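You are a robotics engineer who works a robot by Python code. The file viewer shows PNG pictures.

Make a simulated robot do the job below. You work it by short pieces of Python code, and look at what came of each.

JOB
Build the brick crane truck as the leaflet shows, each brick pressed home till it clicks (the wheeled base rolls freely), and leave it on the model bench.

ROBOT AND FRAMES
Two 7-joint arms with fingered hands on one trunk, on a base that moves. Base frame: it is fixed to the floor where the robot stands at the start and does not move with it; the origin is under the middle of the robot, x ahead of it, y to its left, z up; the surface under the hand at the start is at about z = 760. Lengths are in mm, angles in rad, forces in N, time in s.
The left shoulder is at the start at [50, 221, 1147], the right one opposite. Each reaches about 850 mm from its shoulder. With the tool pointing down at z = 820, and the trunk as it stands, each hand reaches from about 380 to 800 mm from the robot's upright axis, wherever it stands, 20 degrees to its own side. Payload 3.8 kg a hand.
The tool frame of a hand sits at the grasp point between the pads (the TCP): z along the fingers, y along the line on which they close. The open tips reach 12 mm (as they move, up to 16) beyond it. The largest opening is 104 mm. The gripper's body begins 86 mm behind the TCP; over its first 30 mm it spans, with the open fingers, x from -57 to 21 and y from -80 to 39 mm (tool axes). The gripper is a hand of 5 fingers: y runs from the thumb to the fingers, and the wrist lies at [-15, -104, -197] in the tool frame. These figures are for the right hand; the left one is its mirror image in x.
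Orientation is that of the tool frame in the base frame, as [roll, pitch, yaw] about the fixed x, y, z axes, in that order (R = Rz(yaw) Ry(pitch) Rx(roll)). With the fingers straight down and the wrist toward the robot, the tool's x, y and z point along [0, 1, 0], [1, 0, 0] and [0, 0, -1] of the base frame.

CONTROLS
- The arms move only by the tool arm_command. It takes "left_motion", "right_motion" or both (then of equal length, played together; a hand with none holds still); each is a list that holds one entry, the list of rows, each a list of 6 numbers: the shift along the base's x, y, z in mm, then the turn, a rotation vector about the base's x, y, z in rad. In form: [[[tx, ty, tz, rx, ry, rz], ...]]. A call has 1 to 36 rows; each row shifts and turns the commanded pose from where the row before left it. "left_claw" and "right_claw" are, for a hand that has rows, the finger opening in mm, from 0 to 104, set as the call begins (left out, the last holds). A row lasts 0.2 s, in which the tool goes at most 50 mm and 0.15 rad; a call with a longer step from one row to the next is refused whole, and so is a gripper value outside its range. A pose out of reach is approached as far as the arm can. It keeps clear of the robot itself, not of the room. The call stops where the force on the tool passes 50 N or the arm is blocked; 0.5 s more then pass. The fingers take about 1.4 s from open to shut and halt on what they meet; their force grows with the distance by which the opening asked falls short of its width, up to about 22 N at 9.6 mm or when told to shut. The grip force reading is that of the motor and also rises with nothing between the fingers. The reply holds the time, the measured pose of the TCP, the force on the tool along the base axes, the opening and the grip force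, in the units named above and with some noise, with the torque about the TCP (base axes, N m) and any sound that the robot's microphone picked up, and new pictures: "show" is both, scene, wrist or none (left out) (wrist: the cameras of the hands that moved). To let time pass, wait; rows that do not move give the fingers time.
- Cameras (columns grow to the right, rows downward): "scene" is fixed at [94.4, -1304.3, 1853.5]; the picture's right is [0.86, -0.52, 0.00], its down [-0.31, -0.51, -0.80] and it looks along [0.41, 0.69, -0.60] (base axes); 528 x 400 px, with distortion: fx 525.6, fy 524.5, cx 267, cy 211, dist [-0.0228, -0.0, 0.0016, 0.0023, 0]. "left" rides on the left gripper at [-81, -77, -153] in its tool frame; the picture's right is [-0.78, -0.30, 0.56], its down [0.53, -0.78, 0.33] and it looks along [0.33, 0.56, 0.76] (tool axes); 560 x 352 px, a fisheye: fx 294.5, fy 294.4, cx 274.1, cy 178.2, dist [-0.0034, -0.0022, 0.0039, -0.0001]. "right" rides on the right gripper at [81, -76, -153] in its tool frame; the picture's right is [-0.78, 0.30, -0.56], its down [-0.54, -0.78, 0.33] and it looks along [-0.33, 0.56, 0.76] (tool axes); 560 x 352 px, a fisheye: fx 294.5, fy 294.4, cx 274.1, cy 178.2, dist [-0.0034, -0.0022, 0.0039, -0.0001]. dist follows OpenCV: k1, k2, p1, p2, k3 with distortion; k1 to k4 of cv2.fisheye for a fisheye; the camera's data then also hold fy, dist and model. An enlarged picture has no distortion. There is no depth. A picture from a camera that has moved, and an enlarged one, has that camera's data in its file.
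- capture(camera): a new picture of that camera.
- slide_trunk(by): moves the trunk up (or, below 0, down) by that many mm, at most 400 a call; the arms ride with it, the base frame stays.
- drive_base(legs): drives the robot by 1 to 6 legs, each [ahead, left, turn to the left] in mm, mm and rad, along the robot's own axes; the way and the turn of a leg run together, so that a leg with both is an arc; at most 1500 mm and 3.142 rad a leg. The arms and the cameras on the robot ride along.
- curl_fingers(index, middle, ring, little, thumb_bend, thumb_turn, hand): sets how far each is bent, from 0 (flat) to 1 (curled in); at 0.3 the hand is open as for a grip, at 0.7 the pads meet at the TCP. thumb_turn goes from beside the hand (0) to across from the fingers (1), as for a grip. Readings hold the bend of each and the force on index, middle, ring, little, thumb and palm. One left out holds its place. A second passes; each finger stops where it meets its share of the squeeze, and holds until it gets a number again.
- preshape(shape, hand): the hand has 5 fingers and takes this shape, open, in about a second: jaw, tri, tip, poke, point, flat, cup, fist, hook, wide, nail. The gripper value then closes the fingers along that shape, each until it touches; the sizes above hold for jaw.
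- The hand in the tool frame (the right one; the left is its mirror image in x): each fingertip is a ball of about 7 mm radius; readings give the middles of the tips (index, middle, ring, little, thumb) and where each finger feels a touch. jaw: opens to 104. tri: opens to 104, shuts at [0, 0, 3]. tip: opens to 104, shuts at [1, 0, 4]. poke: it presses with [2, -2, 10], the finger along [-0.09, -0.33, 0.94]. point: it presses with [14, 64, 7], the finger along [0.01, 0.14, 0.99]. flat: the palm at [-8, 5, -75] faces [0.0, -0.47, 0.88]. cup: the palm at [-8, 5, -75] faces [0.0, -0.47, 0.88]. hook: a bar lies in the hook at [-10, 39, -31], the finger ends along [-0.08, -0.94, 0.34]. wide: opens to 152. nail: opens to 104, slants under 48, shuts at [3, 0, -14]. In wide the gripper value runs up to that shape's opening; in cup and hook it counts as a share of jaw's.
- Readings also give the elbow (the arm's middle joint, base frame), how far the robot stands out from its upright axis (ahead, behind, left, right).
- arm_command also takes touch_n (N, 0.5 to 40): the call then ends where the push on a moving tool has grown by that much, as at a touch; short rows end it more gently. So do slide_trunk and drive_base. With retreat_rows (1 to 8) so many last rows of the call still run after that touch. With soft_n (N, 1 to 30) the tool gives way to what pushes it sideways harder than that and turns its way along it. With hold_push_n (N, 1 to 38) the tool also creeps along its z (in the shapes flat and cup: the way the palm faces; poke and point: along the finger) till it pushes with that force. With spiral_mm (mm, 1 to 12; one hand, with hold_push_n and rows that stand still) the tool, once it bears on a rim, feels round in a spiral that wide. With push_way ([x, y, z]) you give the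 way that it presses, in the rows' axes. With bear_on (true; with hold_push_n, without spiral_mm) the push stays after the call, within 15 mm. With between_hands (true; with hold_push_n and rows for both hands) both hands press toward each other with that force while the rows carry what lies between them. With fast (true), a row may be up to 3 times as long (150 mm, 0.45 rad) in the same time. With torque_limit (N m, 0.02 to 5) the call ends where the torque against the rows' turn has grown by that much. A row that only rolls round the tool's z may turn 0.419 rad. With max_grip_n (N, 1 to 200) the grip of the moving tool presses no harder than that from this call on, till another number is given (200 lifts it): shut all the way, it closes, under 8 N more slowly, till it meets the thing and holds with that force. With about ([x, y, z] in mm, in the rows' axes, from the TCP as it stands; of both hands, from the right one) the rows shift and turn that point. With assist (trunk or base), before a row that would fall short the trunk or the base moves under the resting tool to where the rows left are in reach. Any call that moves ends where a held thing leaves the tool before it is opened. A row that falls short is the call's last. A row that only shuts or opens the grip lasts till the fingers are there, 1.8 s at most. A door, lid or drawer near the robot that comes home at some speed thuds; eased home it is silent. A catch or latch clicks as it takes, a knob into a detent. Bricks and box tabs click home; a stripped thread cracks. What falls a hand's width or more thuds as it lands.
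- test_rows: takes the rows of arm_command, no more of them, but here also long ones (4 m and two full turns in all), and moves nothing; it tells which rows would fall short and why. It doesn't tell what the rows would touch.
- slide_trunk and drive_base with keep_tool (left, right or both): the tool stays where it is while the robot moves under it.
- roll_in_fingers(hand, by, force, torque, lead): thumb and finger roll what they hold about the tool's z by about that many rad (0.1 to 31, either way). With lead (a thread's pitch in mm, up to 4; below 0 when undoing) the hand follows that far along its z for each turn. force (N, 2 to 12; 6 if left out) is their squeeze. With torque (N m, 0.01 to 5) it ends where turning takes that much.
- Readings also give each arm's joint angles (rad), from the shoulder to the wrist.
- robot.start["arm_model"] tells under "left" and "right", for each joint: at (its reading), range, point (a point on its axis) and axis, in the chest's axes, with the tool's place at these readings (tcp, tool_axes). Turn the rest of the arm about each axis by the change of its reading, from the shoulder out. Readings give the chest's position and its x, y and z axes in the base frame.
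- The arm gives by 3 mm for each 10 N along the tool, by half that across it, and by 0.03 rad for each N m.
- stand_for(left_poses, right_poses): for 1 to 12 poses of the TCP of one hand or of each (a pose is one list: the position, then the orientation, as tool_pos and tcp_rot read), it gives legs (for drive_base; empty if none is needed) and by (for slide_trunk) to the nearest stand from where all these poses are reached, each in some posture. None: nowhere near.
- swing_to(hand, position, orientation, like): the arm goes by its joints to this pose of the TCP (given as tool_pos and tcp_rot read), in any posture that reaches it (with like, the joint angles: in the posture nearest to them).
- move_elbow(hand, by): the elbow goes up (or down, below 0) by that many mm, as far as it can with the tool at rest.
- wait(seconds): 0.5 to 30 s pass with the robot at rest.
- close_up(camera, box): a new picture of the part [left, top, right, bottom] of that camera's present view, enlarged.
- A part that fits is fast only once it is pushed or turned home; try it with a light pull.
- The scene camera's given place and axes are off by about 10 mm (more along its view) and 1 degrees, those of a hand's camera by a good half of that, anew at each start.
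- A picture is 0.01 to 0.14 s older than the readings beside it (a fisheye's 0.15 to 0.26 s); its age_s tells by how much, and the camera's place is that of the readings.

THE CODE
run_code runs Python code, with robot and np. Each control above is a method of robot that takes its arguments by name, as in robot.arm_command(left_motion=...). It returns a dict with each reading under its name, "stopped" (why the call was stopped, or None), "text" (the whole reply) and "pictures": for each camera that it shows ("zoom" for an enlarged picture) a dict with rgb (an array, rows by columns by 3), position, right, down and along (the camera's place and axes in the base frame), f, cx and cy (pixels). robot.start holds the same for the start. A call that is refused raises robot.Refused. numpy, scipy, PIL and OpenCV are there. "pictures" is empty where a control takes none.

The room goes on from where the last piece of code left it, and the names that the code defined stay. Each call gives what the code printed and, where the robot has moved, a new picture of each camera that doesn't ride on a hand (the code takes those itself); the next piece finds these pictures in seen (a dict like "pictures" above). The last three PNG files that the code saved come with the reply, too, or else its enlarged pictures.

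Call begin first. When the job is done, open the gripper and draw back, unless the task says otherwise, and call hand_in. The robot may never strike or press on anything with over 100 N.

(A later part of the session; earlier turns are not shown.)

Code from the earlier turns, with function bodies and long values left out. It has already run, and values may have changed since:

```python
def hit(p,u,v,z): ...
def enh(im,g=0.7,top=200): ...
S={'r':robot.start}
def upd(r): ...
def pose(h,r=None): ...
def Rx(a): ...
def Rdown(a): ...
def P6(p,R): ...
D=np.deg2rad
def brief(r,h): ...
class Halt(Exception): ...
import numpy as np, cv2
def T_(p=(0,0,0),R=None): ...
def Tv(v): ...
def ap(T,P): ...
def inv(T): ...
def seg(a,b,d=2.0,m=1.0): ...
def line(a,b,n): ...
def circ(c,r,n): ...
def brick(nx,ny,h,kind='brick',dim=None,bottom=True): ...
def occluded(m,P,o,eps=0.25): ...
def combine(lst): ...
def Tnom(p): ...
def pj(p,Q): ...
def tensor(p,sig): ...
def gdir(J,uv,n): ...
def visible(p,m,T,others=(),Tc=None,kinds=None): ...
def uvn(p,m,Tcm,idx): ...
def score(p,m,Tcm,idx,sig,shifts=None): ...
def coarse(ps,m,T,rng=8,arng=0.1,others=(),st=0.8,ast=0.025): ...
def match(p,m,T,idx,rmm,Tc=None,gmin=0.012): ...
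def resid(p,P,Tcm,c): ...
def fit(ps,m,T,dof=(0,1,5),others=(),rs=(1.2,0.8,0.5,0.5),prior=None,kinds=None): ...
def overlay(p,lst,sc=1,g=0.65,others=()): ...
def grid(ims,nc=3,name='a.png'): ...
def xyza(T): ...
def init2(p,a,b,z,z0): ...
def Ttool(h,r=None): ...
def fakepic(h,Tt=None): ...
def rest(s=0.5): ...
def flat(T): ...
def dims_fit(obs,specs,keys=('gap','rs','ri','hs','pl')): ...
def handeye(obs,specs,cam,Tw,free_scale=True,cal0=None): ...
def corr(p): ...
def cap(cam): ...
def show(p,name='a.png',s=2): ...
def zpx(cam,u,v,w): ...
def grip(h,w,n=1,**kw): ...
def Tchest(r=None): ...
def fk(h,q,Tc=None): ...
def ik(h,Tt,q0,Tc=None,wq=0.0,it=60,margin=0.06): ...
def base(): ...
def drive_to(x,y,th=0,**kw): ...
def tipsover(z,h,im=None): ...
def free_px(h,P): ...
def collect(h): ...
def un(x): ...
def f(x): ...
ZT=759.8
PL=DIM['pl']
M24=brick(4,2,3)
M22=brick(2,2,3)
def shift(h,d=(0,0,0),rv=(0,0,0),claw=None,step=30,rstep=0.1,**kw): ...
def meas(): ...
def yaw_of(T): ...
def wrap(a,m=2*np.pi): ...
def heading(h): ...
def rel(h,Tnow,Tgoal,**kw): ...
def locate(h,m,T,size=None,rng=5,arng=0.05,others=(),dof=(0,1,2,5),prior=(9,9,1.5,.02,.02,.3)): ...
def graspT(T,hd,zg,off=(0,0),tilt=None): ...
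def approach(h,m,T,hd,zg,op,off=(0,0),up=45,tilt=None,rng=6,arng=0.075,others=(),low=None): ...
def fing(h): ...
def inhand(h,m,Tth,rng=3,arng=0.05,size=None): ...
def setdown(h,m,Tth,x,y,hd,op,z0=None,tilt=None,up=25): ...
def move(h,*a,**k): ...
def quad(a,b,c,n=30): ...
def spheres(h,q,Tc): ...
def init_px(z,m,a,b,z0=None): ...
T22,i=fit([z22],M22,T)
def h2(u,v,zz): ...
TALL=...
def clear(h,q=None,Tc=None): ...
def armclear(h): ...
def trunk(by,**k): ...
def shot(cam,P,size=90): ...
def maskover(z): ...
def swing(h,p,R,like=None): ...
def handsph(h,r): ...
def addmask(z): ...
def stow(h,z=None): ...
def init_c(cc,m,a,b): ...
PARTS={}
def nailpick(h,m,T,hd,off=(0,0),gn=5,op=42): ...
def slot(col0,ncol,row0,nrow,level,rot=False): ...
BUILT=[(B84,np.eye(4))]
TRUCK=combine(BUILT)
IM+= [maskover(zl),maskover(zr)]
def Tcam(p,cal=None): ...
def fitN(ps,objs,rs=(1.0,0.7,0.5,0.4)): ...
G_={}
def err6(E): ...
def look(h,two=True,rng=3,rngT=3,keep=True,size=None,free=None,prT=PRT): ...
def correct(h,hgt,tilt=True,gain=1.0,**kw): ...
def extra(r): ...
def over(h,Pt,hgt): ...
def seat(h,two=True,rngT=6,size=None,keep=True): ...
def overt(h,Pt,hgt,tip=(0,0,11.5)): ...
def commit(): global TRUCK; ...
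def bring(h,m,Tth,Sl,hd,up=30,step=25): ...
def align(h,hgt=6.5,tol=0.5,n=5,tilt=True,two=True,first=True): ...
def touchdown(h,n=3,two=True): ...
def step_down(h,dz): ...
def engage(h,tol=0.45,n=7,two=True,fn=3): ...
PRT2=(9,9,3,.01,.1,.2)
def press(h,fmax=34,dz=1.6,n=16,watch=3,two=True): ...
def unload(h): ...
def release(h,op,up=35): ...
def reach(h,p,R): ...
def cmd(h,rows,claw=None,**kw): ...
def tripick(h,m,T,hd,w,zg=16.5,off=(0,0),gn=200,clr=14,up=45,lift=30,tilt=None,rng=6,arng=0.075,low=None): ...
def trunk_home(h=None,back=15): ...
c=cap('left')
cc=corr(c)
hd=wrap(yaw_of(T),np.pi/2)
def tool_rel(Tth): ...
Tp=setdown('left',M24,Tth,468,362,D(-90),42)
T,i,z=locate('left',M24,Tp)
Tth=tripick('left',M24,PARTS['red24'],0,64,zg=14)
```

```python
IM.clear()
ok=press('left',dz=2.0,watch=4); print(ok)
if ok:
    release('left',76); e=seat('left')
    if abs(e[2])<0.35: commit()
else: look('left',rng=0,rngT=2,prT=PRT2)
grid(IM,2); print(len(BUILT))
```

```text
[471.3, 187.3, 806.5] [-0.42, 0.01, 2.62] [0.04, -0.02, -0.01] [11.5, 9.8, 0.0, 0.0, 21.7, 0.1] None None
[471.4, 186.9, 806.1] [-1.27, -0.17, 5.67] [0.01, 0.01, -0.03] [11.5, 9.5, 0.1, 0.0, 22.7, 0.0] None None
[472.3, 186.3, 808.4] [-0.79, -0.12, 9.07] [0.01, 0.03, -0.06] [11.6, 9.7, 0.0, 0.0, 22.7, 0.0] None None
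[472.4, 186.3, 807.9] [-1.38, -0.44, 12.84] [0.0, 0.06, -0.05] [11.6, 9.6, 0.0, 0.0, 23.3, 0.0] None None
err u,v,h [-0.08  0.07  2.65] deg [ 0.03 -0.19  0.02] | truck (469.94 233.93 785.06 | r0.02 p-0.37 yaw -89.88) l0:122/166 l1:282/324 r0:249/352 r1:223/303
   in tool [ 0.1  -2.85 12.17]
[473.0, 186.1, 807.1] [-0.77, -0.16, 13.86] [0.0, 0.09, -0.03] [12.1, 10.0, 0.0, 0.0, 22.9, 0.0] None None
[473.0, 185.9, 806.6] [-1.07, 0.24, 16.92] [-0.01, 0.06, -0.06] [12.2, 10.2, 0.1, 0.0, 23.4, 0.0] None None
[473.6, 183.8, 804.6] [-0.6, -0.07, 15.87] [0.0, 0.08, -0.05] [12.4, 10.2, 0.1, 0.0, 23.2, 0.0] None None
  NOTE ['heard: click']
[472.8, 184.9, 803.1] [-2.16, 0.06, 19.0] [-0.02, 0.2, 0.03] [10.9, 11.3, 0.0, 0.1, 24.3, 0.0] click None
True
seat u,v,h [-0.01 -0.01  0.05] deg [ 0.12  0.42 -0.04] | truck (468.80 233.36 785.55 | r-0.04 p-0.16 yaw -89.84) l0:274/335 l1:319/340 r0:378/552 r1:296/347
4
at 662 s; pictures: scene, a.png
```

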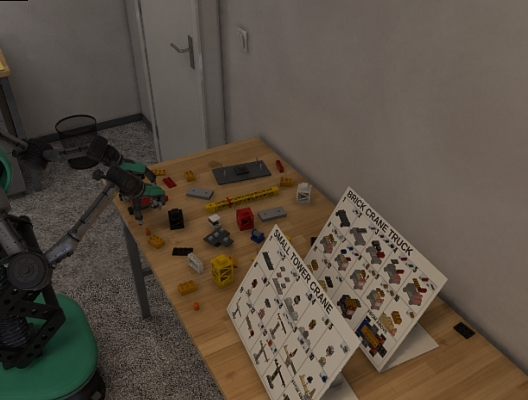

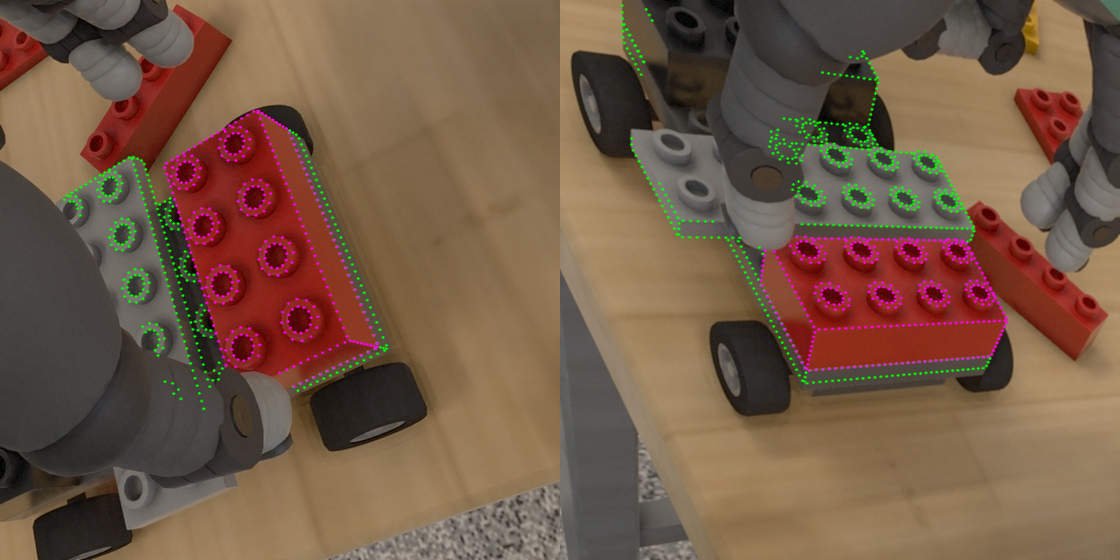

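```python
IM.clear()
TALL.append((469,233,75,820))
shift('left',[0,40,70]); move('left',[450,420,960],Rdown(0),quiet=True); stow('left')
move('right',[480,-30,980],Rdown(0),quiet=True); upd(robot.preshape(shape='tip',hand='right')); grip('right',46)
drive_to(-30,70); drive_to(178,70)
print(clear('right'),clear('left'))
move('right',[850,-200,950],Rdown(D(-27))); print(clear('right'),S['r']['right_joint angles'],S['r']['right_elbow'])
print(reach('right',[888,-281,773],Rdown(D(-27))))
move('right',[895,-220,930],Rdown(D(-62))@Rx(D(-10))); print(clear('right'),S['r']['right_joint angles'],S['r']['right_elbow'])
rest(); c=cap('right'); show(c,'b.png'); zy=shot('right',[1020,-520,770],150); grid([enh(zy['rgb'])])
```

```text
stow left [0.038, 0.967, 0.771, 2.204, 1.18, -1.765, 0.175] [17.1, 736.9, 995.6]
drive [-25.1, 63.0, -0.006] None [571.0, 387.0, 541.0, 505.0]
drive [171.4, 77.5, -0.0] None [570.0, 387.0, 542.0, 504.0]
{'leaf': (146, 'hand'), 'wall': (334, 'hand'), 'tall': (155, 'elbow'), 'bench': (124, 'elbow')} {'leaf': (787, 'upper'), 'wall': (462, 'hand'), 'tall': (293, 'upper'), 'bench': (209, 'elbow')}
[right] t=680.6 p=[ 850.7 -198.5  950.1] rpy=[-3.139, 0.007, 1.102] F=[0.6, -0.1, -0.7] open=46.2 grip=0.0
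{'leaf': (130, 'hand'), 'wall': (181, 'hand'), 'tall': (106, 'elbow'), 'bench': (155, 'elbow')} [1.122, 0.417, -0.496, 1.297, 0.276, -1.58, 0.702] [461.0, -251.6, 1017.0]
every row is in reach
[right] t=683.2 p=[ 893.8 -220.8  927. ] rpy=[2.968, 0.001, 0.484] F=[0.2, 0.1, 1.1] open=46.2 grip=0.1
{'leaf': (110, 'hand'), 'wall': (131, 'hand'), 'tall': (151, 'elbow'), 'bench': (197, 'elbow')} [1.321, 0.169, -0.618, 0.757, -0.148, -1.571, 1.271] [498.4, -178.1, 1051.4]
at 684 s; pictures: scene, b.png, a.png
```

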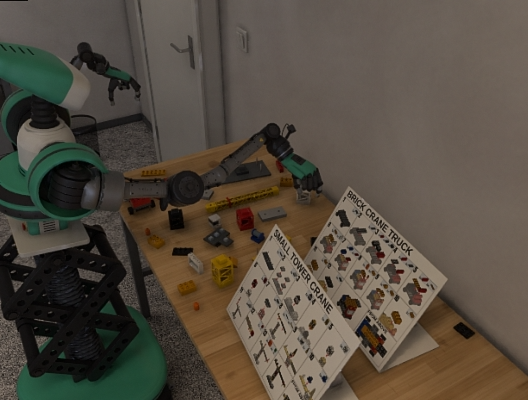

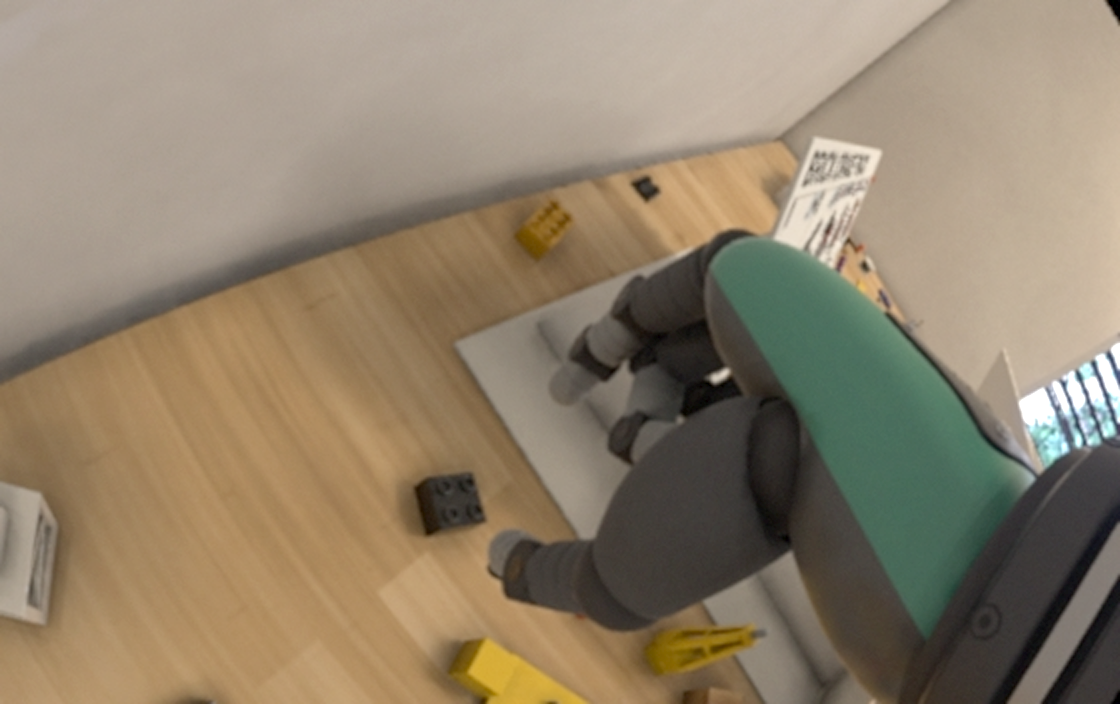

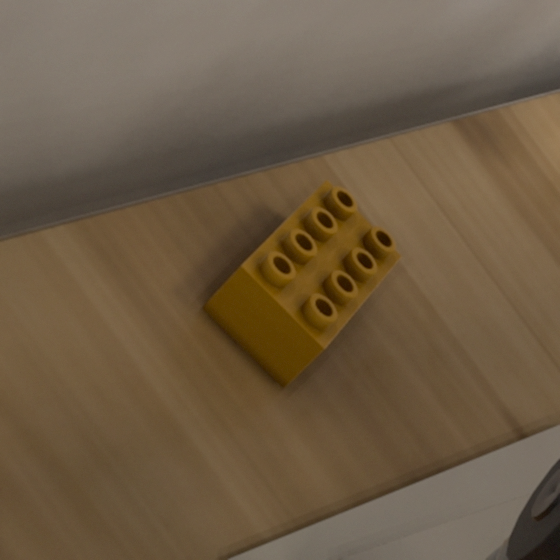

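```python
IM.clear(); cc=corr(c)
T=init_px(zy,M24,(298,288),(362,219)); T,s=coarse([zy],M24,T,rng=5,arng=0.1); T,i=fit([zy],M24,T); print('yel24',xyza(T),i); PARTS['yel24']=T; IM.append(overlay(zy,[(M24,T)]))
zc=corr(zy); print('edge',hit(zc,5,238,ZT),hit(zc,555,91,ZT),'foot',hit(zc,222,555,ZT),hit(zc,555,420,ZT),hit(cc,228,173,ZT),'prop',hit(cc,270,160,ZT+2),hit(cc,305,215,ZT+2),'blk23',hit(cc,323,94,765))
move('right',[880,-270,880],Rdown(D(-27))); print(clear('right'),S['r']['right_joint angles'],S['r']['right_elbow'])
Tth=tripick('right',M22,T22,D(-27),32,zg=14,gn=10,lift=20,up=40)
print(clear('right'),S['r']['right_joint angles'])
grid(IM,2)
```

```text
len 48.89489676924737
yel24 (1019.19 -530.59 759.80 | r0.00 p0.00 yaw -75.93) {'n': 290, 'nvis': 316, 'inl': 271, 'med': 0.39, 'sd': [0.055, 0.036, 0.002]}
edge [1062.95 -447.91  759.8 ] [1054.82 -759.63  759.8 ] foot [ 964.83 -441.26  759.8 ] [ 948.35 -611.14  759.8 ] [ 968.05 -368.96  759.8 ] prop [ 952.07 -456.1   761.8 ] [ 849.85 -443.65  761.8 ] blk23 [1023.04 -774.12  765.  ]
[right] t=686.5 p=[ 880.1 -268.7  882.3] rpy=[-3.138, -0.006, 1.099] F=[1.3, 1.0, -0.4] open=46.2 grip=0.0
{'leaf': (42, 'hand'), 'wall': (150, 'hand'), 'tall': (106, 'elbow'), 'bench': (155, 'elbow')} [1.121, 0.456, -0.489, 1.023, 0.321, -1.3, 0.607] [458.1, -261.5, 1012.9]
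seen (886.67 -281.99 758.88 | r0.00 p0.00 yaw -116.97) 197 210
seen (887.53 -282.97 759.76 | r0.00 p0.00 yaw -116.93) 188 209
to go [ -0.1   -1.85 -24.09]
off by [ 1.12 -0.24  0.01]
open 29.8 grip 10.0 ff [8.2, 0.0, 0.0, 0.0, 8.2, 0.0] tips [[1.0, 20.8, 4.5], [-8.8, -2.8, -58.2], [-0.7, -20.6, 2.0]] F [-0.3, -0.4, 0.1]
open 29.8 grip 9.9 ff [8.2, 0.0, 0.0, 0.0, 8.3, 0.0] tips [[1.0, 20.8, 4.5], [-8.8, -2.8, -58.2], [-0.7, -20.6, 2.0]] F [0.2, -0.8, 0.6] [[0.7, 14.7, 4.6], None, None, None, [-0.1, -15.2, 2.3]]
held (890.20 -284.47 779.34 | r-0.61 p0.21 yaw -116.46) | in tool [ 0.02  1.3  13.63] 142 174 [0.087, 0.105, 0.151, 0.003, 0.002, 0.002]
{'leaf': (32, 'hand'), 'wall': (141, 'hand'), 'tall': (89, 'hand'), 'bench': (106, 'wrist')} [1.094, 0.386, -0.497, 0.761, 0.279, -1.042, 0.586]
at 696 s; pictures: scene, a.png
```

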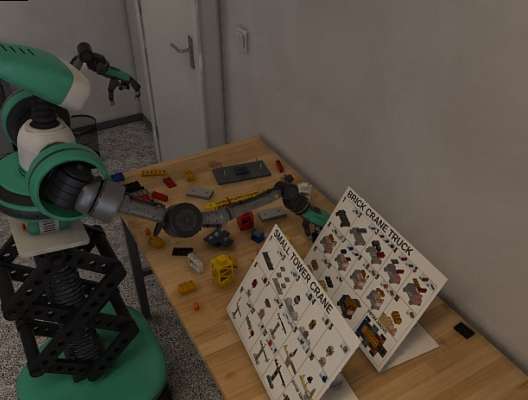

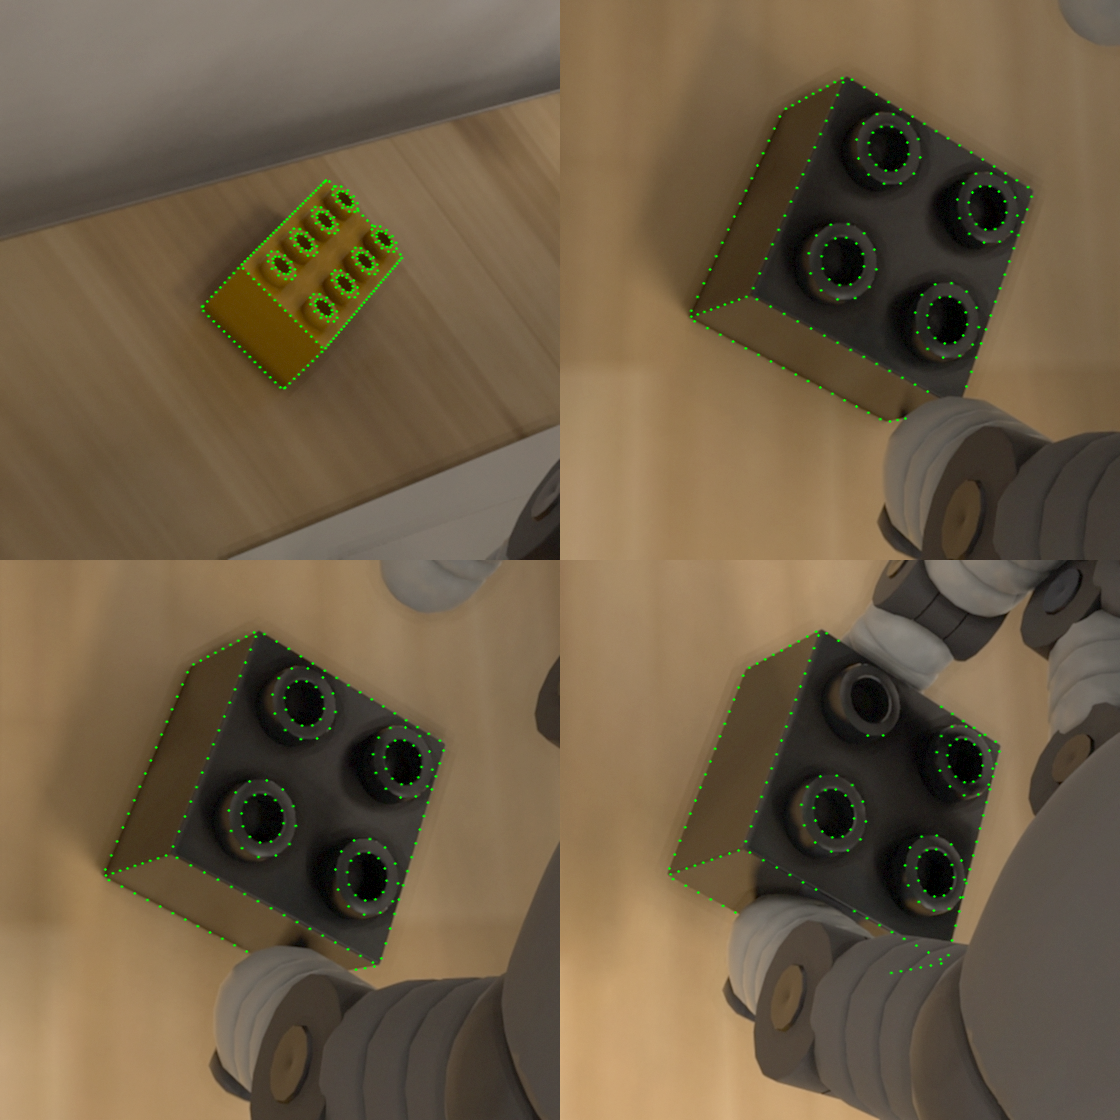

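```python
IM.clear()
shift('right',[0,40,40],step=15); move('right',[850,-200,900],Rdown(D(-10)),step=20); print(clear('right'))
drive_to(-30,80); move('right',[520,-100,900],Rdown(0),step=25); print(clear('right'))
drive_to(-30,310); rest(); Tth=inhand('right',M22,Tth,rng=3)
bring('right',M22,Tth,slot(3,2,1,2,1),0)
move('left',[440,460,900],Rdown(D(-35)))
IM.clear()
align('right'); touchdown('right'); print(engage('right')); print(G_['Tth'][:3,3])
grid(IM,2)
```

```text
[right] t=699.0 p=[ 852.6 -200.2  901.1] rpy=[-3.138, 0.005, 1.401] F=[-0.6, 0.3, -0.8] open=29.9 grip=10.2
{'leaf': (120, 'hand'), 'wall': (172, 'hand'), 'tall': (94, 'elbow'), 'bench': (136, 'elbow')}
drive [-26.6, 78.0, 0.007] None [732.0, 388.0, 543.0, 419.0]
[right] t=703.6 p=[ 518.4 -101.7  902.4] rpy=[3.133, 0.003, 1.571] F=[-0.8, 0.1, -0.7] open=29.8 grip=9.8
{'leaf': (267, 'hand'), 'wall': (503, 'hand'), 'tall': (127, 'hand'), 'bench': (196, 'elbow')}
drive [-32.3, 305.2, 0.007] None [593.0, 388.0, 543.0, 450.0]
held (516.03 125.98 887.49 | r0.19 p-0.06 yaw -91.29) | in tool [-0.4   1.15 13.39] 138 177 [0.082, 0.117, 0.155, 0.003, 0.002, 0.002]
{'leaf': (468, 'elbow'), 'wall': (555, 'hand'), 'tall': (44, 'hand'), 'bench': (155, 'wrist')} [0.628, 0.445, -0.719, 2.033, 0.225, -1.599, 0.794]
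[left] t=712.6 p=[440.2 454.5 896.4] rpy=[-3.138, -0.004, 0.958] F=[-0.5, 0.3, -0.2] open=76.0 grip=0.0
err u,v,h [ 4.52 -3.93 30.28] deg [ 0.33 -0.47  1.95] | truck (470.07 234.69 784.61 | r-0.05 p-0.10 yaw -89.87) r0:775/929 r1:120/170 l0:943/1175 l1:117/161
err u,v,h [-2.13  1.37 12.47] deg [ 0.04 -0.15 -1.32] | truck (469.49 235.56 785.85 | r-0.01 p-0.03 yaw -89.84) r0:650/783 r1:123/170 l0:808/1042 l1:116/157
err u,v,h [0.18 0.34 6.76] deg [ 0.27 -0.29  0.46] | truck (469.75 235.17 785.19 | r-0.02 p-0.02 yaw -89.91) r0:647/786 r1:133/170 l0:751/987 l1:117/173
[right] t=718.3 p=[469.4 239.2 814.7] rpy=[-3.135, -0.005, 1.581] F=[0.8, 0.5, 1.6] open=27.1 grip=10.1 STOP:stopped in row 8 None
err u,v,h [0.25 0.18 3.21] deg [ 0.59 -0.32  0.25] | truck (468.21 237.32 784.66 | r0.00 p-0.03 yaw -89.79) r0:630/767 r1:138/173 l0:696/926 l1:124/173
[1.11, 0.02, 0.75]
True
[-0.4   1.17 13.26]
at 719 s; pictures: scene, a.png
```

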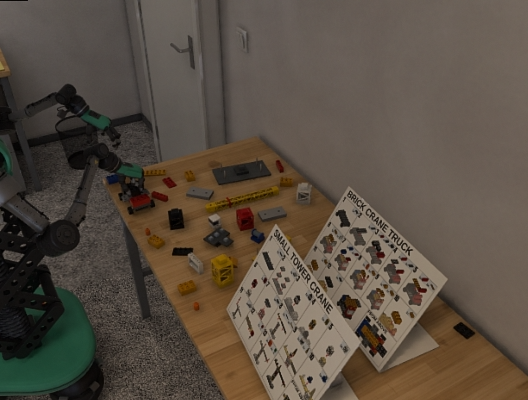

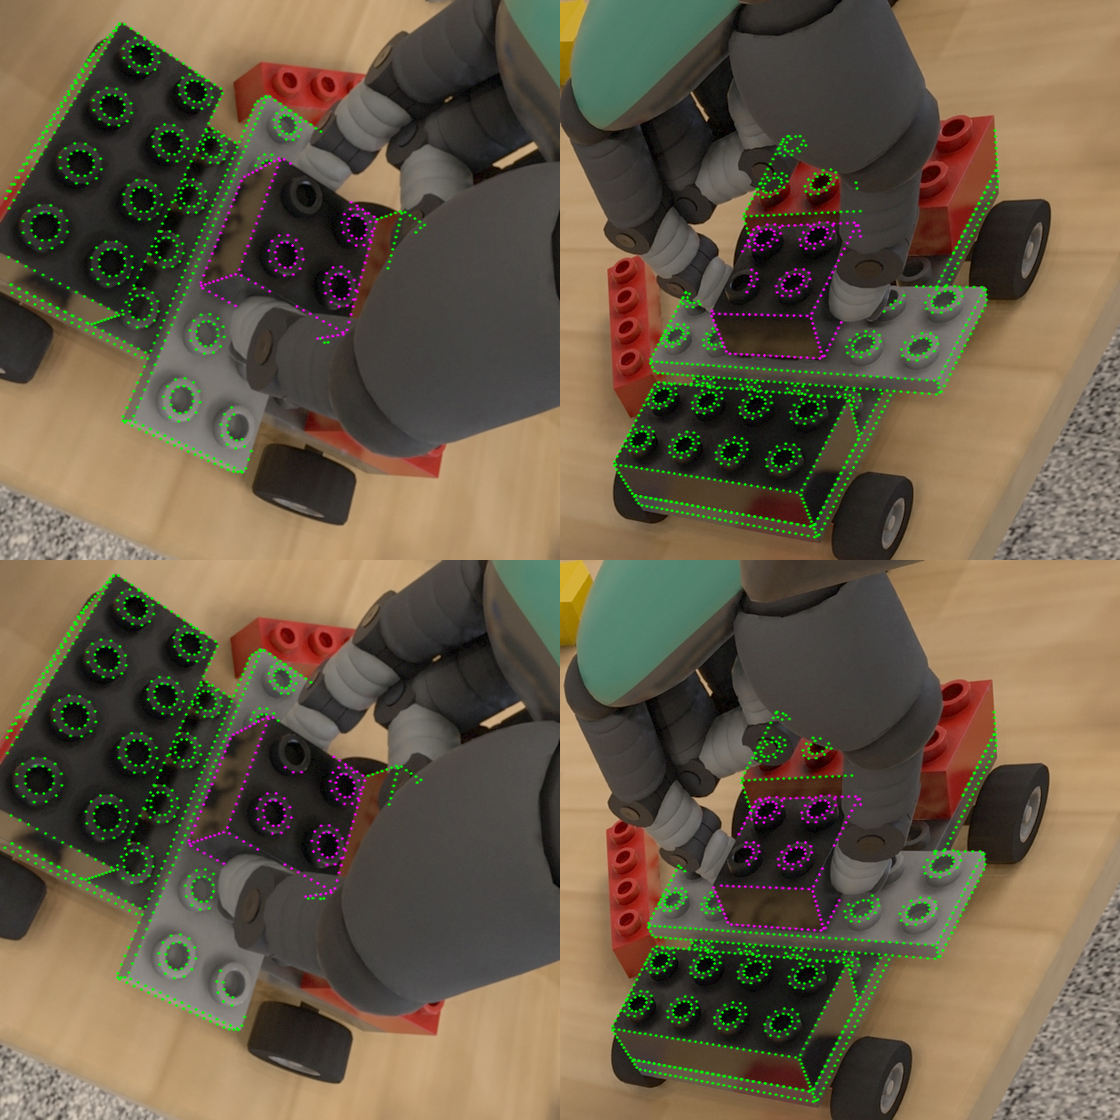

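```python
for b in TRUCK['boxes']: print(b)
print([xyza(T) for m,T in BUILT])
IM.clear()
grip('right',0,max_grip_n=16); rest(0.8); print(fing('right'))
ok=press('right',dz=1.6,watch=3,fmax=22); print(ok)
if ok:
    release('right',42); e=seat('right')
    if abs(e[2])<0.35: commit()
else: look('right',rng=0,rngT=2,prT=PRT2)
grid(IM,2); print(len(BUILT))
```

```text
(array([-63.56, -31.65,   0.  ]), array([63.56, 31.65,  6.35]))
(array([-15.7 , -47.61,   6.35]), array([15.7 , 47.61, 12.7 ]))
(array([-63.56, -31.65,   6.35]), array([-32.15,  31.65,  25.4 ]))
(array([ 32.15, -31.65,   6.35]), array([63.56, 31.65, 25.4 ]))
['(0.00 0.00 0.00 | r0.00 p0.00 yaw 0.00)', '(0.00 0.00 6.35 | r0.00 p0.00 yaw -90.00)', '(-47.86 0.00 6.35 | r0.00 p0.00 yaw -90.00)', '(47.86 0.00 6.35 | r0.00 p0.00 yaw -90.00)']
open 28.0 grip 16.4 ff [14.5, 0.0, 0.1, 0.1, 14.4, 0.0] tips [[1.3, 20.8, 4.1], [-8.8, -2.8, -58.2], [0.2, -20.1, 3.2]] F [0.6, -1.0, 1.3]
[468.5, 237.2, 814.2] [-0.21, -0.37, 2.48] [-0.01, -0.02, -0.04] [15.0, 0.0, 0.1, 0.0, 15.0, 0.0] None None
[467.6, 238.1, 814.8] [-0.74, -0.14, 5.92] [0.05, -0.05, -0.03] [17.2, 0.1, 0.1, 0.0, 16.1, 0.0] None None
[469.7, 237.7, 814.2] [-1.46, 0.25, 5.98] [0.02, -0.02, -0.05] [17.3, 0.0, 0.1, 0.1, 16.8, 0.0] None None
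err u,v,h [0.25 0.11 3.16] deg [-0.52 -0.12  0.22] | truck (468.07 237.75 785.76 | r-0.05 p-0.00 yaw -89.44) r0:634/779 r1:133/171 l0:721/959 l1:130/171
   in tool [-0.02  0.98 12.64]
[468.9, 237.4, 813.7] [-1.49, -0.05, 8.04] [-0.01, 0.02, -0.04] [17.9, 0.1, 0.0, 0.0, 18.4, 0.0] None None
[468.9, 237.6, 813.6] [-1.48, -0.07, 11.45] [0.0, 0.14, 0.02] [17.3, 0.1, 0.0, 0.0, 22.3, 0.0] None None
[469.0, 237.5, 813.5] [-2.21, 0.35, 13.52] [0.04, 0.16, -0.02] [17.6, 0.0, 0.1, 0.0, 23.6, 0.1] None None
err u,v,h [0.23 0.13 3.07] deg [-0.43  0.09  0.27] | truck (468.05 237.49 784.15 | r-0.08 p-0.05 yaw -89.48) r0:624/777 r1:131/171 l0:722/920 l1:131/179
   in tool [ 0.36  0.96 12.48]
[467.9, 238.2, 814.1] [-3.06, 0.08, 16.63] [-0.01, 0.24, 0.01] [17.7, 0.0, 0.0, 0.0, 27.6, 0.0] None None
[467.9, 238.4, 814.0] [-3.04, -0.42, 20.17] [0.03, 0.29, -0.03] [18.3, 0.0, 0.0, 0.1, 30.7, 0.1] None None
[469.5, 239.3, 814.7] [-3.02, 0.29, 24.4] [0.08, 0.4, 0.04] [17.6, 0.0, 0.0, 0.1, 34.3, 0.0] None None
False
err u,v,h [0.24 0.14 2.93] deg [-0.61  0.46  0.15] | truck (470.02 240.02 785.64 | r0.06 p-0.06 yaw -89.48) r0:620/776 r1:131/169 l0:719/953 l1:121/167
4
at 730 s; pictures: scene, a.png
```

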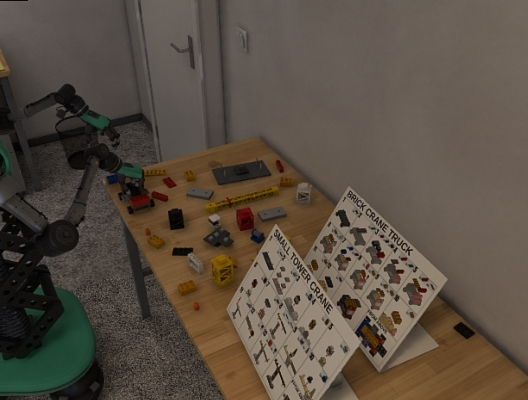

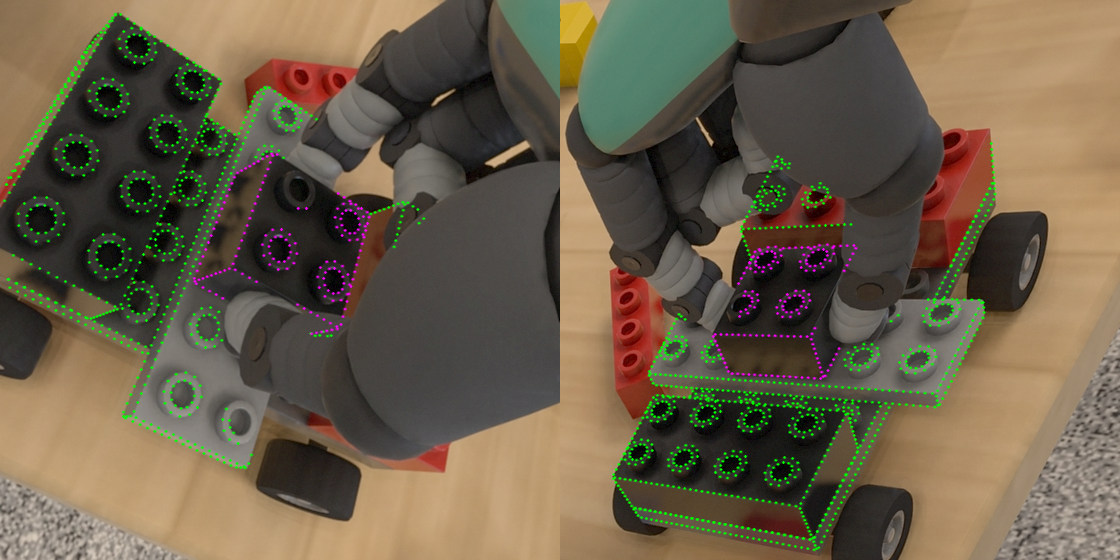

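```python
IM.clear()
release('right',42,up=30); grip('right',4); rest(); print(fing('right'))
e=seat('right',keep=False)
def toppress(h,Pt,fmax=30,dz=1.8,n=16,tipz=11.0,hover=4):
    """Pt: truck-frame point on the stud tops"""
    d=overt(h,Pt,hover,tip=(0,0,tipz)); shift(h,d,step=10); rest()
    r=cmd(h,[[0,0,-1,0,0,0]]*14,touch_n=3)
    if 'click' in str(r.get('heard')): return True
    for k in range(n):
        r=step_down(h,dz)
        if r['stopped']: raise Halt(r['stopped'])
        if 'click' in str(r.get('heard')): return True
        if r[h+'_mean force'][2]>fmax: return False
    return False
ok=toppress('right',[0,0,5*PL+e[2]+4.2],fmax=22); print(ok,fing('right'))
unload('right'); shift('right',[0,0,30],step=10); e=seat('right')
if ok and abs(e[2])<0.35: commit()
grid(IM,2); print(len(BUILT))
```

```text
open 4.3 grip 0.0 ff [0.1, 0.0, 0.0, 0.0, 0.0, 0.0] tips [[1.3, 9.2, 3.6], [-8.8, -4.3, -46.6], [0.1, -9.7, 3.2]] F [-0.4, -0.4, -0.1]
seat u,v,h [0.23 0.05 3.02] deg [-1.12  0.49  0.13] | truck (469.26 237.91 784.81 | r0.02 p-0.01 yaw -89.51) r0:823/1038 r1:126/138 l0:918/1123 l1:111/163
[471.4, 236.5, 836.8] [-0.74, -0.08, 3.24] [-0.01, 0.02, 0.01] [0.0, 0.0, 0.0, 0.0, 4.6, 0.0] None None
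[471.6, 235.4, 833.2] [-0.88, -0.2, 4.64] [-0.04, -0.05, 0.0] [8.0, 0.0, 0.0, 0.0, 0.1, 0.0] None None
Traceback (most recent call last):
  File "code82", line 16, in <module>
    ok=toppress('right',[0,0,5*PL+e[2]+4.2],fmax=22); print(ok,fing('right'))
  File "code82", line 11, in toppress
    r=step_down(h,dz)
  File "code65", line 4, in step_down
    r=cmd(h,[[0,0,-dz/2,0,0,0]]*2+[[0]*6]*2); print(r[h+'_tool_pos'],r[h+'_mean force'],r[h+'_moment'],r[h+'_finger forces'],r.get('heard'),r['stopped']); return r
                                                                     ~^^^^^^^^^^^^^^^^^
KeyError: 'right_mean force'
at 746 s; pictures: scene, 1232_zoom.png, 1233_zoom.png
```

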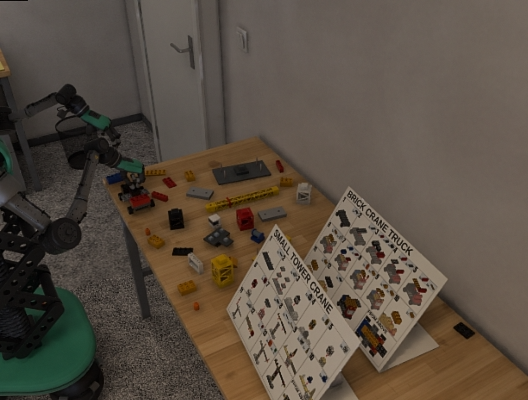

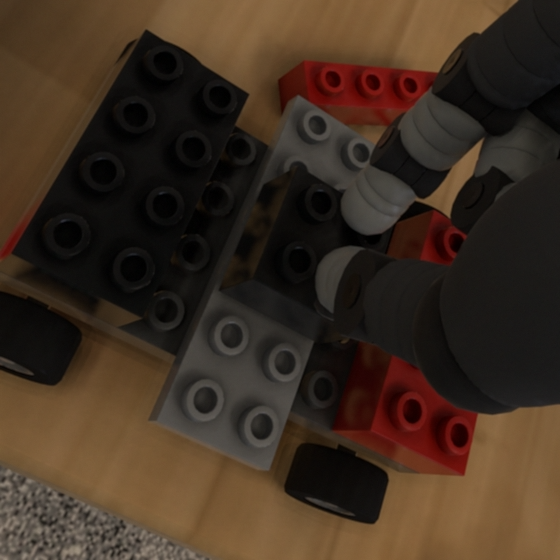

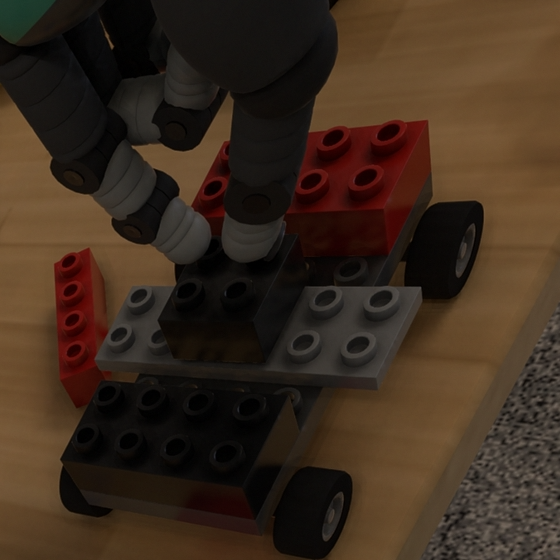

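```python
IM.clear()
print([l for l in S['r']['text'].split('\n') if not l.startswith('left')])
def step_down(h,dz):
    r=cmd(h,[[0,0,-dz/2,0,0,0]]*2+[[0]*6]*2)
    if h+'_mean force' not in r: r[h+'_mean force']=r[h+'_wrist_force']
    print(r[h+'_tool_pos'],r[h+'_mean force'],r[h+'_finger forces'],[r[h+'_fingertips'][i] for i in (0,4)],r.get('heard'),r['stopped']); return r
rest(); zs=[shot(h,[469,238,820],130) for h in ('right','left')]; print(fing('right'),S['r']['right_mean force'])
grid([enh(z['rgb']) for z in zs])
```

```text
['clock: 745.9', 'right_tool_pos: [471.8, 235.9, 833.5]', 'right_tcp_rot: [-3.138, -0.011, 1.578]', 'right_wrist_force: [0.5, -0.1, 1.1]', 'right_moment: [-0.02, 0.02, -0.01]', 'right_opening: 5.2', 'right_grip_force: 0.0', 'right_shape: tip', 'right_bend: [0.66, 0.95, 0.96, 0.97, 0.68, 1.0]', 'right_finger forces: [0.0, 0.0, 0.0, 0.0, 1.8, 0.0]', 'right_fingertips: [[0.8, 11.5, 4.7], [-8.7, -2.7, -50.1], [-25.0, -7.2, -57.6], [-36.0, -7.3, -62.0], [0.1, -8.7, 3.0]]', 'right_touch: [-, -, -, -, [-4.0, -10.6, 11.3]]', 'right_joint angles: [0.635, 0.426, -0.73, 1.991, 0.213, -1.58, 0.81]', 'right_elbow: [170.8, -15.8, 912.0]', "right joints allow a turn about the tool's z of: [1.047, -3.84]", 'trunk travel left (down, up): [-223.0, 234.0]', 'robot x, y, heading: [-32.3, 304.8, 0.007]', 'stands out: [546.0, 388.0, 498.0, 394.0]', 'chest position: [-18.3, 306.9, 1149.5]', 'chest axes: [[0.9896, 0.0031, -0.1441], [-0.0031, 1.0, 0.0], [0.1441, 0.0005, 0.9896]]', 'stops so far: 1', 'stopped in row 3 (right hand): the held thing left the tool; the commanded pose is now the measured one']
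open 1.6 grip 0.1 ff [0.1, 0.0, 0.0, 0.1, 3.1, 0.0] tips [[0.7, 10.4, 4.8], [-10.1, -2.8, -46.7], [0.9, -9.3, 4.5]] F [1.1, 0.0, 3.1] [0.59, -0.32, 2.91]
at 747 s; pictures: scene, a.png
```

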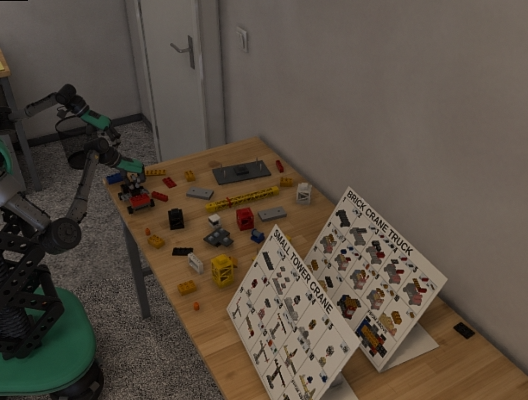

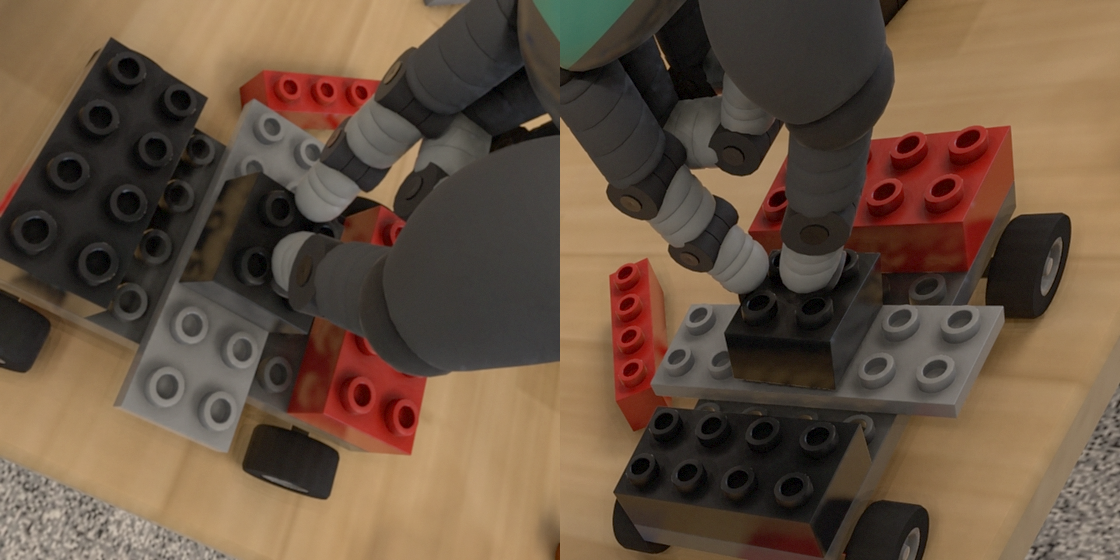

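```python
IM.clear()
shift('right',[0,0,25],step=8); upd(robot.preshape(shape='poke',hand='right')); e=seat('right',keep=False); print(fing('right'))
def toppress(h,Pt,fmax=30,dz=1.8,n=16,hover=4,tip=None):
    s=-1 if h=='left' else 1; z=[p for p in G_['ps'] if p['cam']==h][0]; R=z['Tt'][:3,:3]
    tip=np.array([1.8*s,0.6,3.2])+R.T@[0,0,-7.5] if tip is None else tip
    d=overt(h,Pt,hover,tip=tip); shift(h,d,step=10); rest()
    r=cmd(h,[[0,0,-1,0,0,0]]*14,touch_n=3)
    if 'click' in str(r.get('heard')): return True
    for k in range(n):
        r=step_down(h,dz)
        if 'click' in str(r.get('heard')): return True
        if r['stopped'] and 'held thing' not in r['stopped']: raise Halt(r['stopped'])
        if r[h+'_mean force'][2]>fmax: return False
        t=np.array(r[h+'_fingertips'][0])
        if np.hypot(t[0]-1.8*s,t[1]-0.6)>7: print('finger gave way'); return False
    return False
ok=toppress('right',[0,0,5*PL+e[2]+3],fmax=20); print(ok,fing('right'))
unload('right'); shift('right',[0,0,30],step=10); e=seat('right')
if ok and abs(e[2])<0.35: commit()
grid(IM,2); print(len(BUILT))
```

```text
seat u,v,h [ 0.62 -0.16  2.16] deg [ 1.39  0.09 -0.92] | truck (468.57 239.75 785.72 | r-0.02 p0.03 yaw -89.51) r0:928/1163 r1:75/216 l0:1047/1255 l1:84/215
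open 0.2 grip 0.0 ff [0.1, 0.0, 0.0, 0.1, 0.0, 0.1] tips [[1.7, 1.2, 2.8], [-8.5, -4.2, -47.5], [6.3, -2.8, -40.8]] F [0.2, 0.2, -0.1]
[466.8, 238.8, 834.1] [0.09, -0.07, -0.47] [0.1, 0.1, 0.1, 0.0, 0.0, 0.0] [[2.1, -0.5, 2.9], [6.3, -2.8, -40.8]] None None
[466.2, 238.5, 831.5] [-0.13, -0.04, 0.09] [0.0, 0.1, 0.0, 0.0, 0.0, 0.0] [[2.1, -0.5, 2.9], [6.3, -2.8, -40.8]] None None
[467.9, 237.7, 832.1] [0.34, -0.16, 2.38] [2.8, 0.1, 0.0, 0.0, 0.1, 0.0] [[2.1, -0.5, 2.9], [6.3, -2.8, -40.8]] None None
[467.3, 238.0, 830.9] [0.2, -0.1, 4.15] [3.5, 0.0, 0.0, 0.1, 0.1, 0.0] [[2.1, -0.5, 2.9], [6.3, -2.8, -40.8]] None None
[467.7, 237.4, 828.2] [1.75, -0.36, 2.85] [4.8, 0.0, 0.1, 0.0, 0.0, 0.0] [[4.4, -7.9, 1.0], [6.3, -2.8, -40.8]] None None
finger gave way
False open 0.2 grip 0.1 ff [4.8, 0.0, 0.1, 0.0, 0.0, 0.0] tips [[4.4, -7.9, 1.0], [-8.5, -4.2, -47.5], [6.3, -2.8, -40.8]] F [0.2, -1.2, 4.1]
seat u,v,h [0.09 0.06 1.57] deg [-0.72  4.47  0.1 ] | truck (470.67 243.92 784.78 | r-0.00 p0.04 yaw -87.32) r0:929/1129 r1:174/206 l0:1004/1214 l1:183/213
4
at 766 s; pictures: scene, a.png
```

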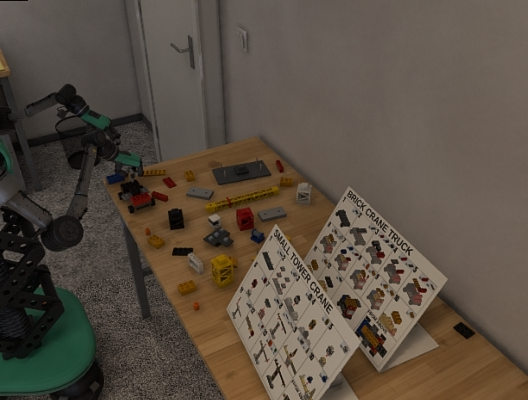

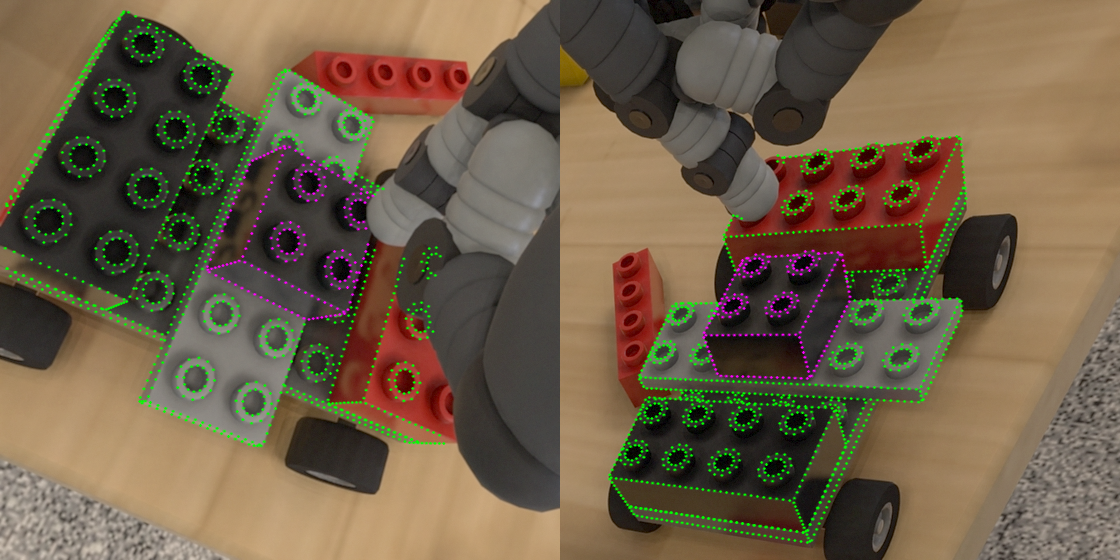

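```python
IM.clear()
def regrip(h,shape,w,zg,gn=200,off=(0,0),clr=11,hd=0):
    """grip the part that sits on the truck; zg: TCP height over its underside"""
    if S['r'][h+'_shape']!=shape: upd(robot.preshape(shape=shape,hand=h))
    grip(h,w+clr)
    for k in range(5):
        e=seat(h,keep=False,rngT=3); z=G_['ps'][0]; T=flat(G_['TH']); G=graspT(T,hd,zg,off); G=T_(G[:3,1]*1.0)@G
        d=G[:3,3]-z['Tt'][:3,3]; print('  off by',d)
        if abs(d@G[:3,0])<0.9 and abs(d[2])<1.0 and abs(d@G[:3,1])<2.5: break
        if d[2]<-18: rel(h,z['Tt'],T_([0,0,12])@G,step=15)
        else:
            r=rel(h,z['Tt'],G,touch_n=4)
            if r['stopped']: print(brief(r,h)); raise Halt('touched')
    grip(h,0,max_grip_n=gn); rest(1.3); print(fing(h))
    G_['Tth']=inv(z['Tt'])@G_['TH']; return look(h,rng=2,rngT=3,keep=False)
shift('right',[0,0,12])
regrip('right','tip',32,18,gn=16)
ok=press('right',dz=1.6,watch=3,fmax=20); print(ok)
if ok:
    release('right',42); e=seat('right')
    if abs(e[2])<0.35: commit()
else: look('right',rng=0,rngT=2,prT=PRT2)
grid(IM,2); print(len(BUILT))
```

```text
seat u,v,h [0.14 0.12 1.5 ] deg [-0.64  4.48  0.12] | truck (471.80 243.16 785.60 | r0.01 p0.07 yaw -87.31) r0:980/1220 r1:194/219 l0:1025/1234 l1:188/213
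  off by [  5.16   6.6  -55.29]
seat u,v,h [0.18 0.12 1.45] deg [-0.74  4.54  0.17] | truck (471.34 243.55 784.05 | r-0.02 p0.07 yaw -87.34) r0:696/848 r1:168/201 l0:831/1056 l1:161/190
  off by [  0.12  -2.54 -12.78]
seat u,v,h [0.23 0.13 1.52] deg [-0.54  4.29  0.24] | truck (470.97 243.11 784.93 | r0.01 p-0.02 yaw -87.36) r0:654/826 r1:161/207 l0:699/937 l1:160/200
  off by [-1.7   0.01  0.4 ]
open 26.1 grip 16.3 ff [15.8, 0.0, 0.0, 0.0, 15.8, 0.1] tips [[0.6, 16.9, 4.8], [-8.4, -2.2, -59.0], [0.1, -23.6, 2.4]] F [-0.9, 0.7, -0.2]
err u,v,h [0.22 0.13 1.47] deg [-0.62  4.38  0.18] | truck (471.26 243.10 785.50 | r0.16 p-0.04 yaw -88.10) r0:646/790 r1:130/169 l0:721/945 l1:129/154
[473.2, 242.4, 817.5] [0.92, 0.01, -0.12] [16.4, 0.0, 0.0, 0.0, 15.4, 0.0] [[0.6, 16.9, 4.8], [1.2, -22.9, 2.5]] None None
[472.9, 242.4, 817.1] [1.09, 0.0, 4.38] [16.5, 0.0, 0.1, 0.0, 15.2, 0.0] [[0.6, 16.9, 4.8], [-0.3, -23.3, 2.2]] None None
[472.8, 243.1, 815.6] [2.34, -0.19, 7.01] [17.0, 0.1, 0.0, 0.2, 15.0, 0.1] [[0.4, 17.7, 4.4], [-0.3, -23.3, 2.2]] None None
err u,v,h [0.3  0.21 1.29] deg [-0.23  4.33  0.26] | truck (472.23 243.62 785.37 | r0.02 p0.03 yaw -88.51) r0:635/785 r1:130/170 l0:712/943 l1:127/169
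   in tool [ 0.06 -1.78 16.13]
False
err u,v,h [0.29 0.18 1.33] deg [-0.19  4.26  0.22] | truck (472.15 243.65 785.27 | r0.00 p0.02 yaw -88.50) r0:637/782 r1:128/170 l0:716/939 l1:132/168
4
at 780 s; pictures: scene, a.png
```

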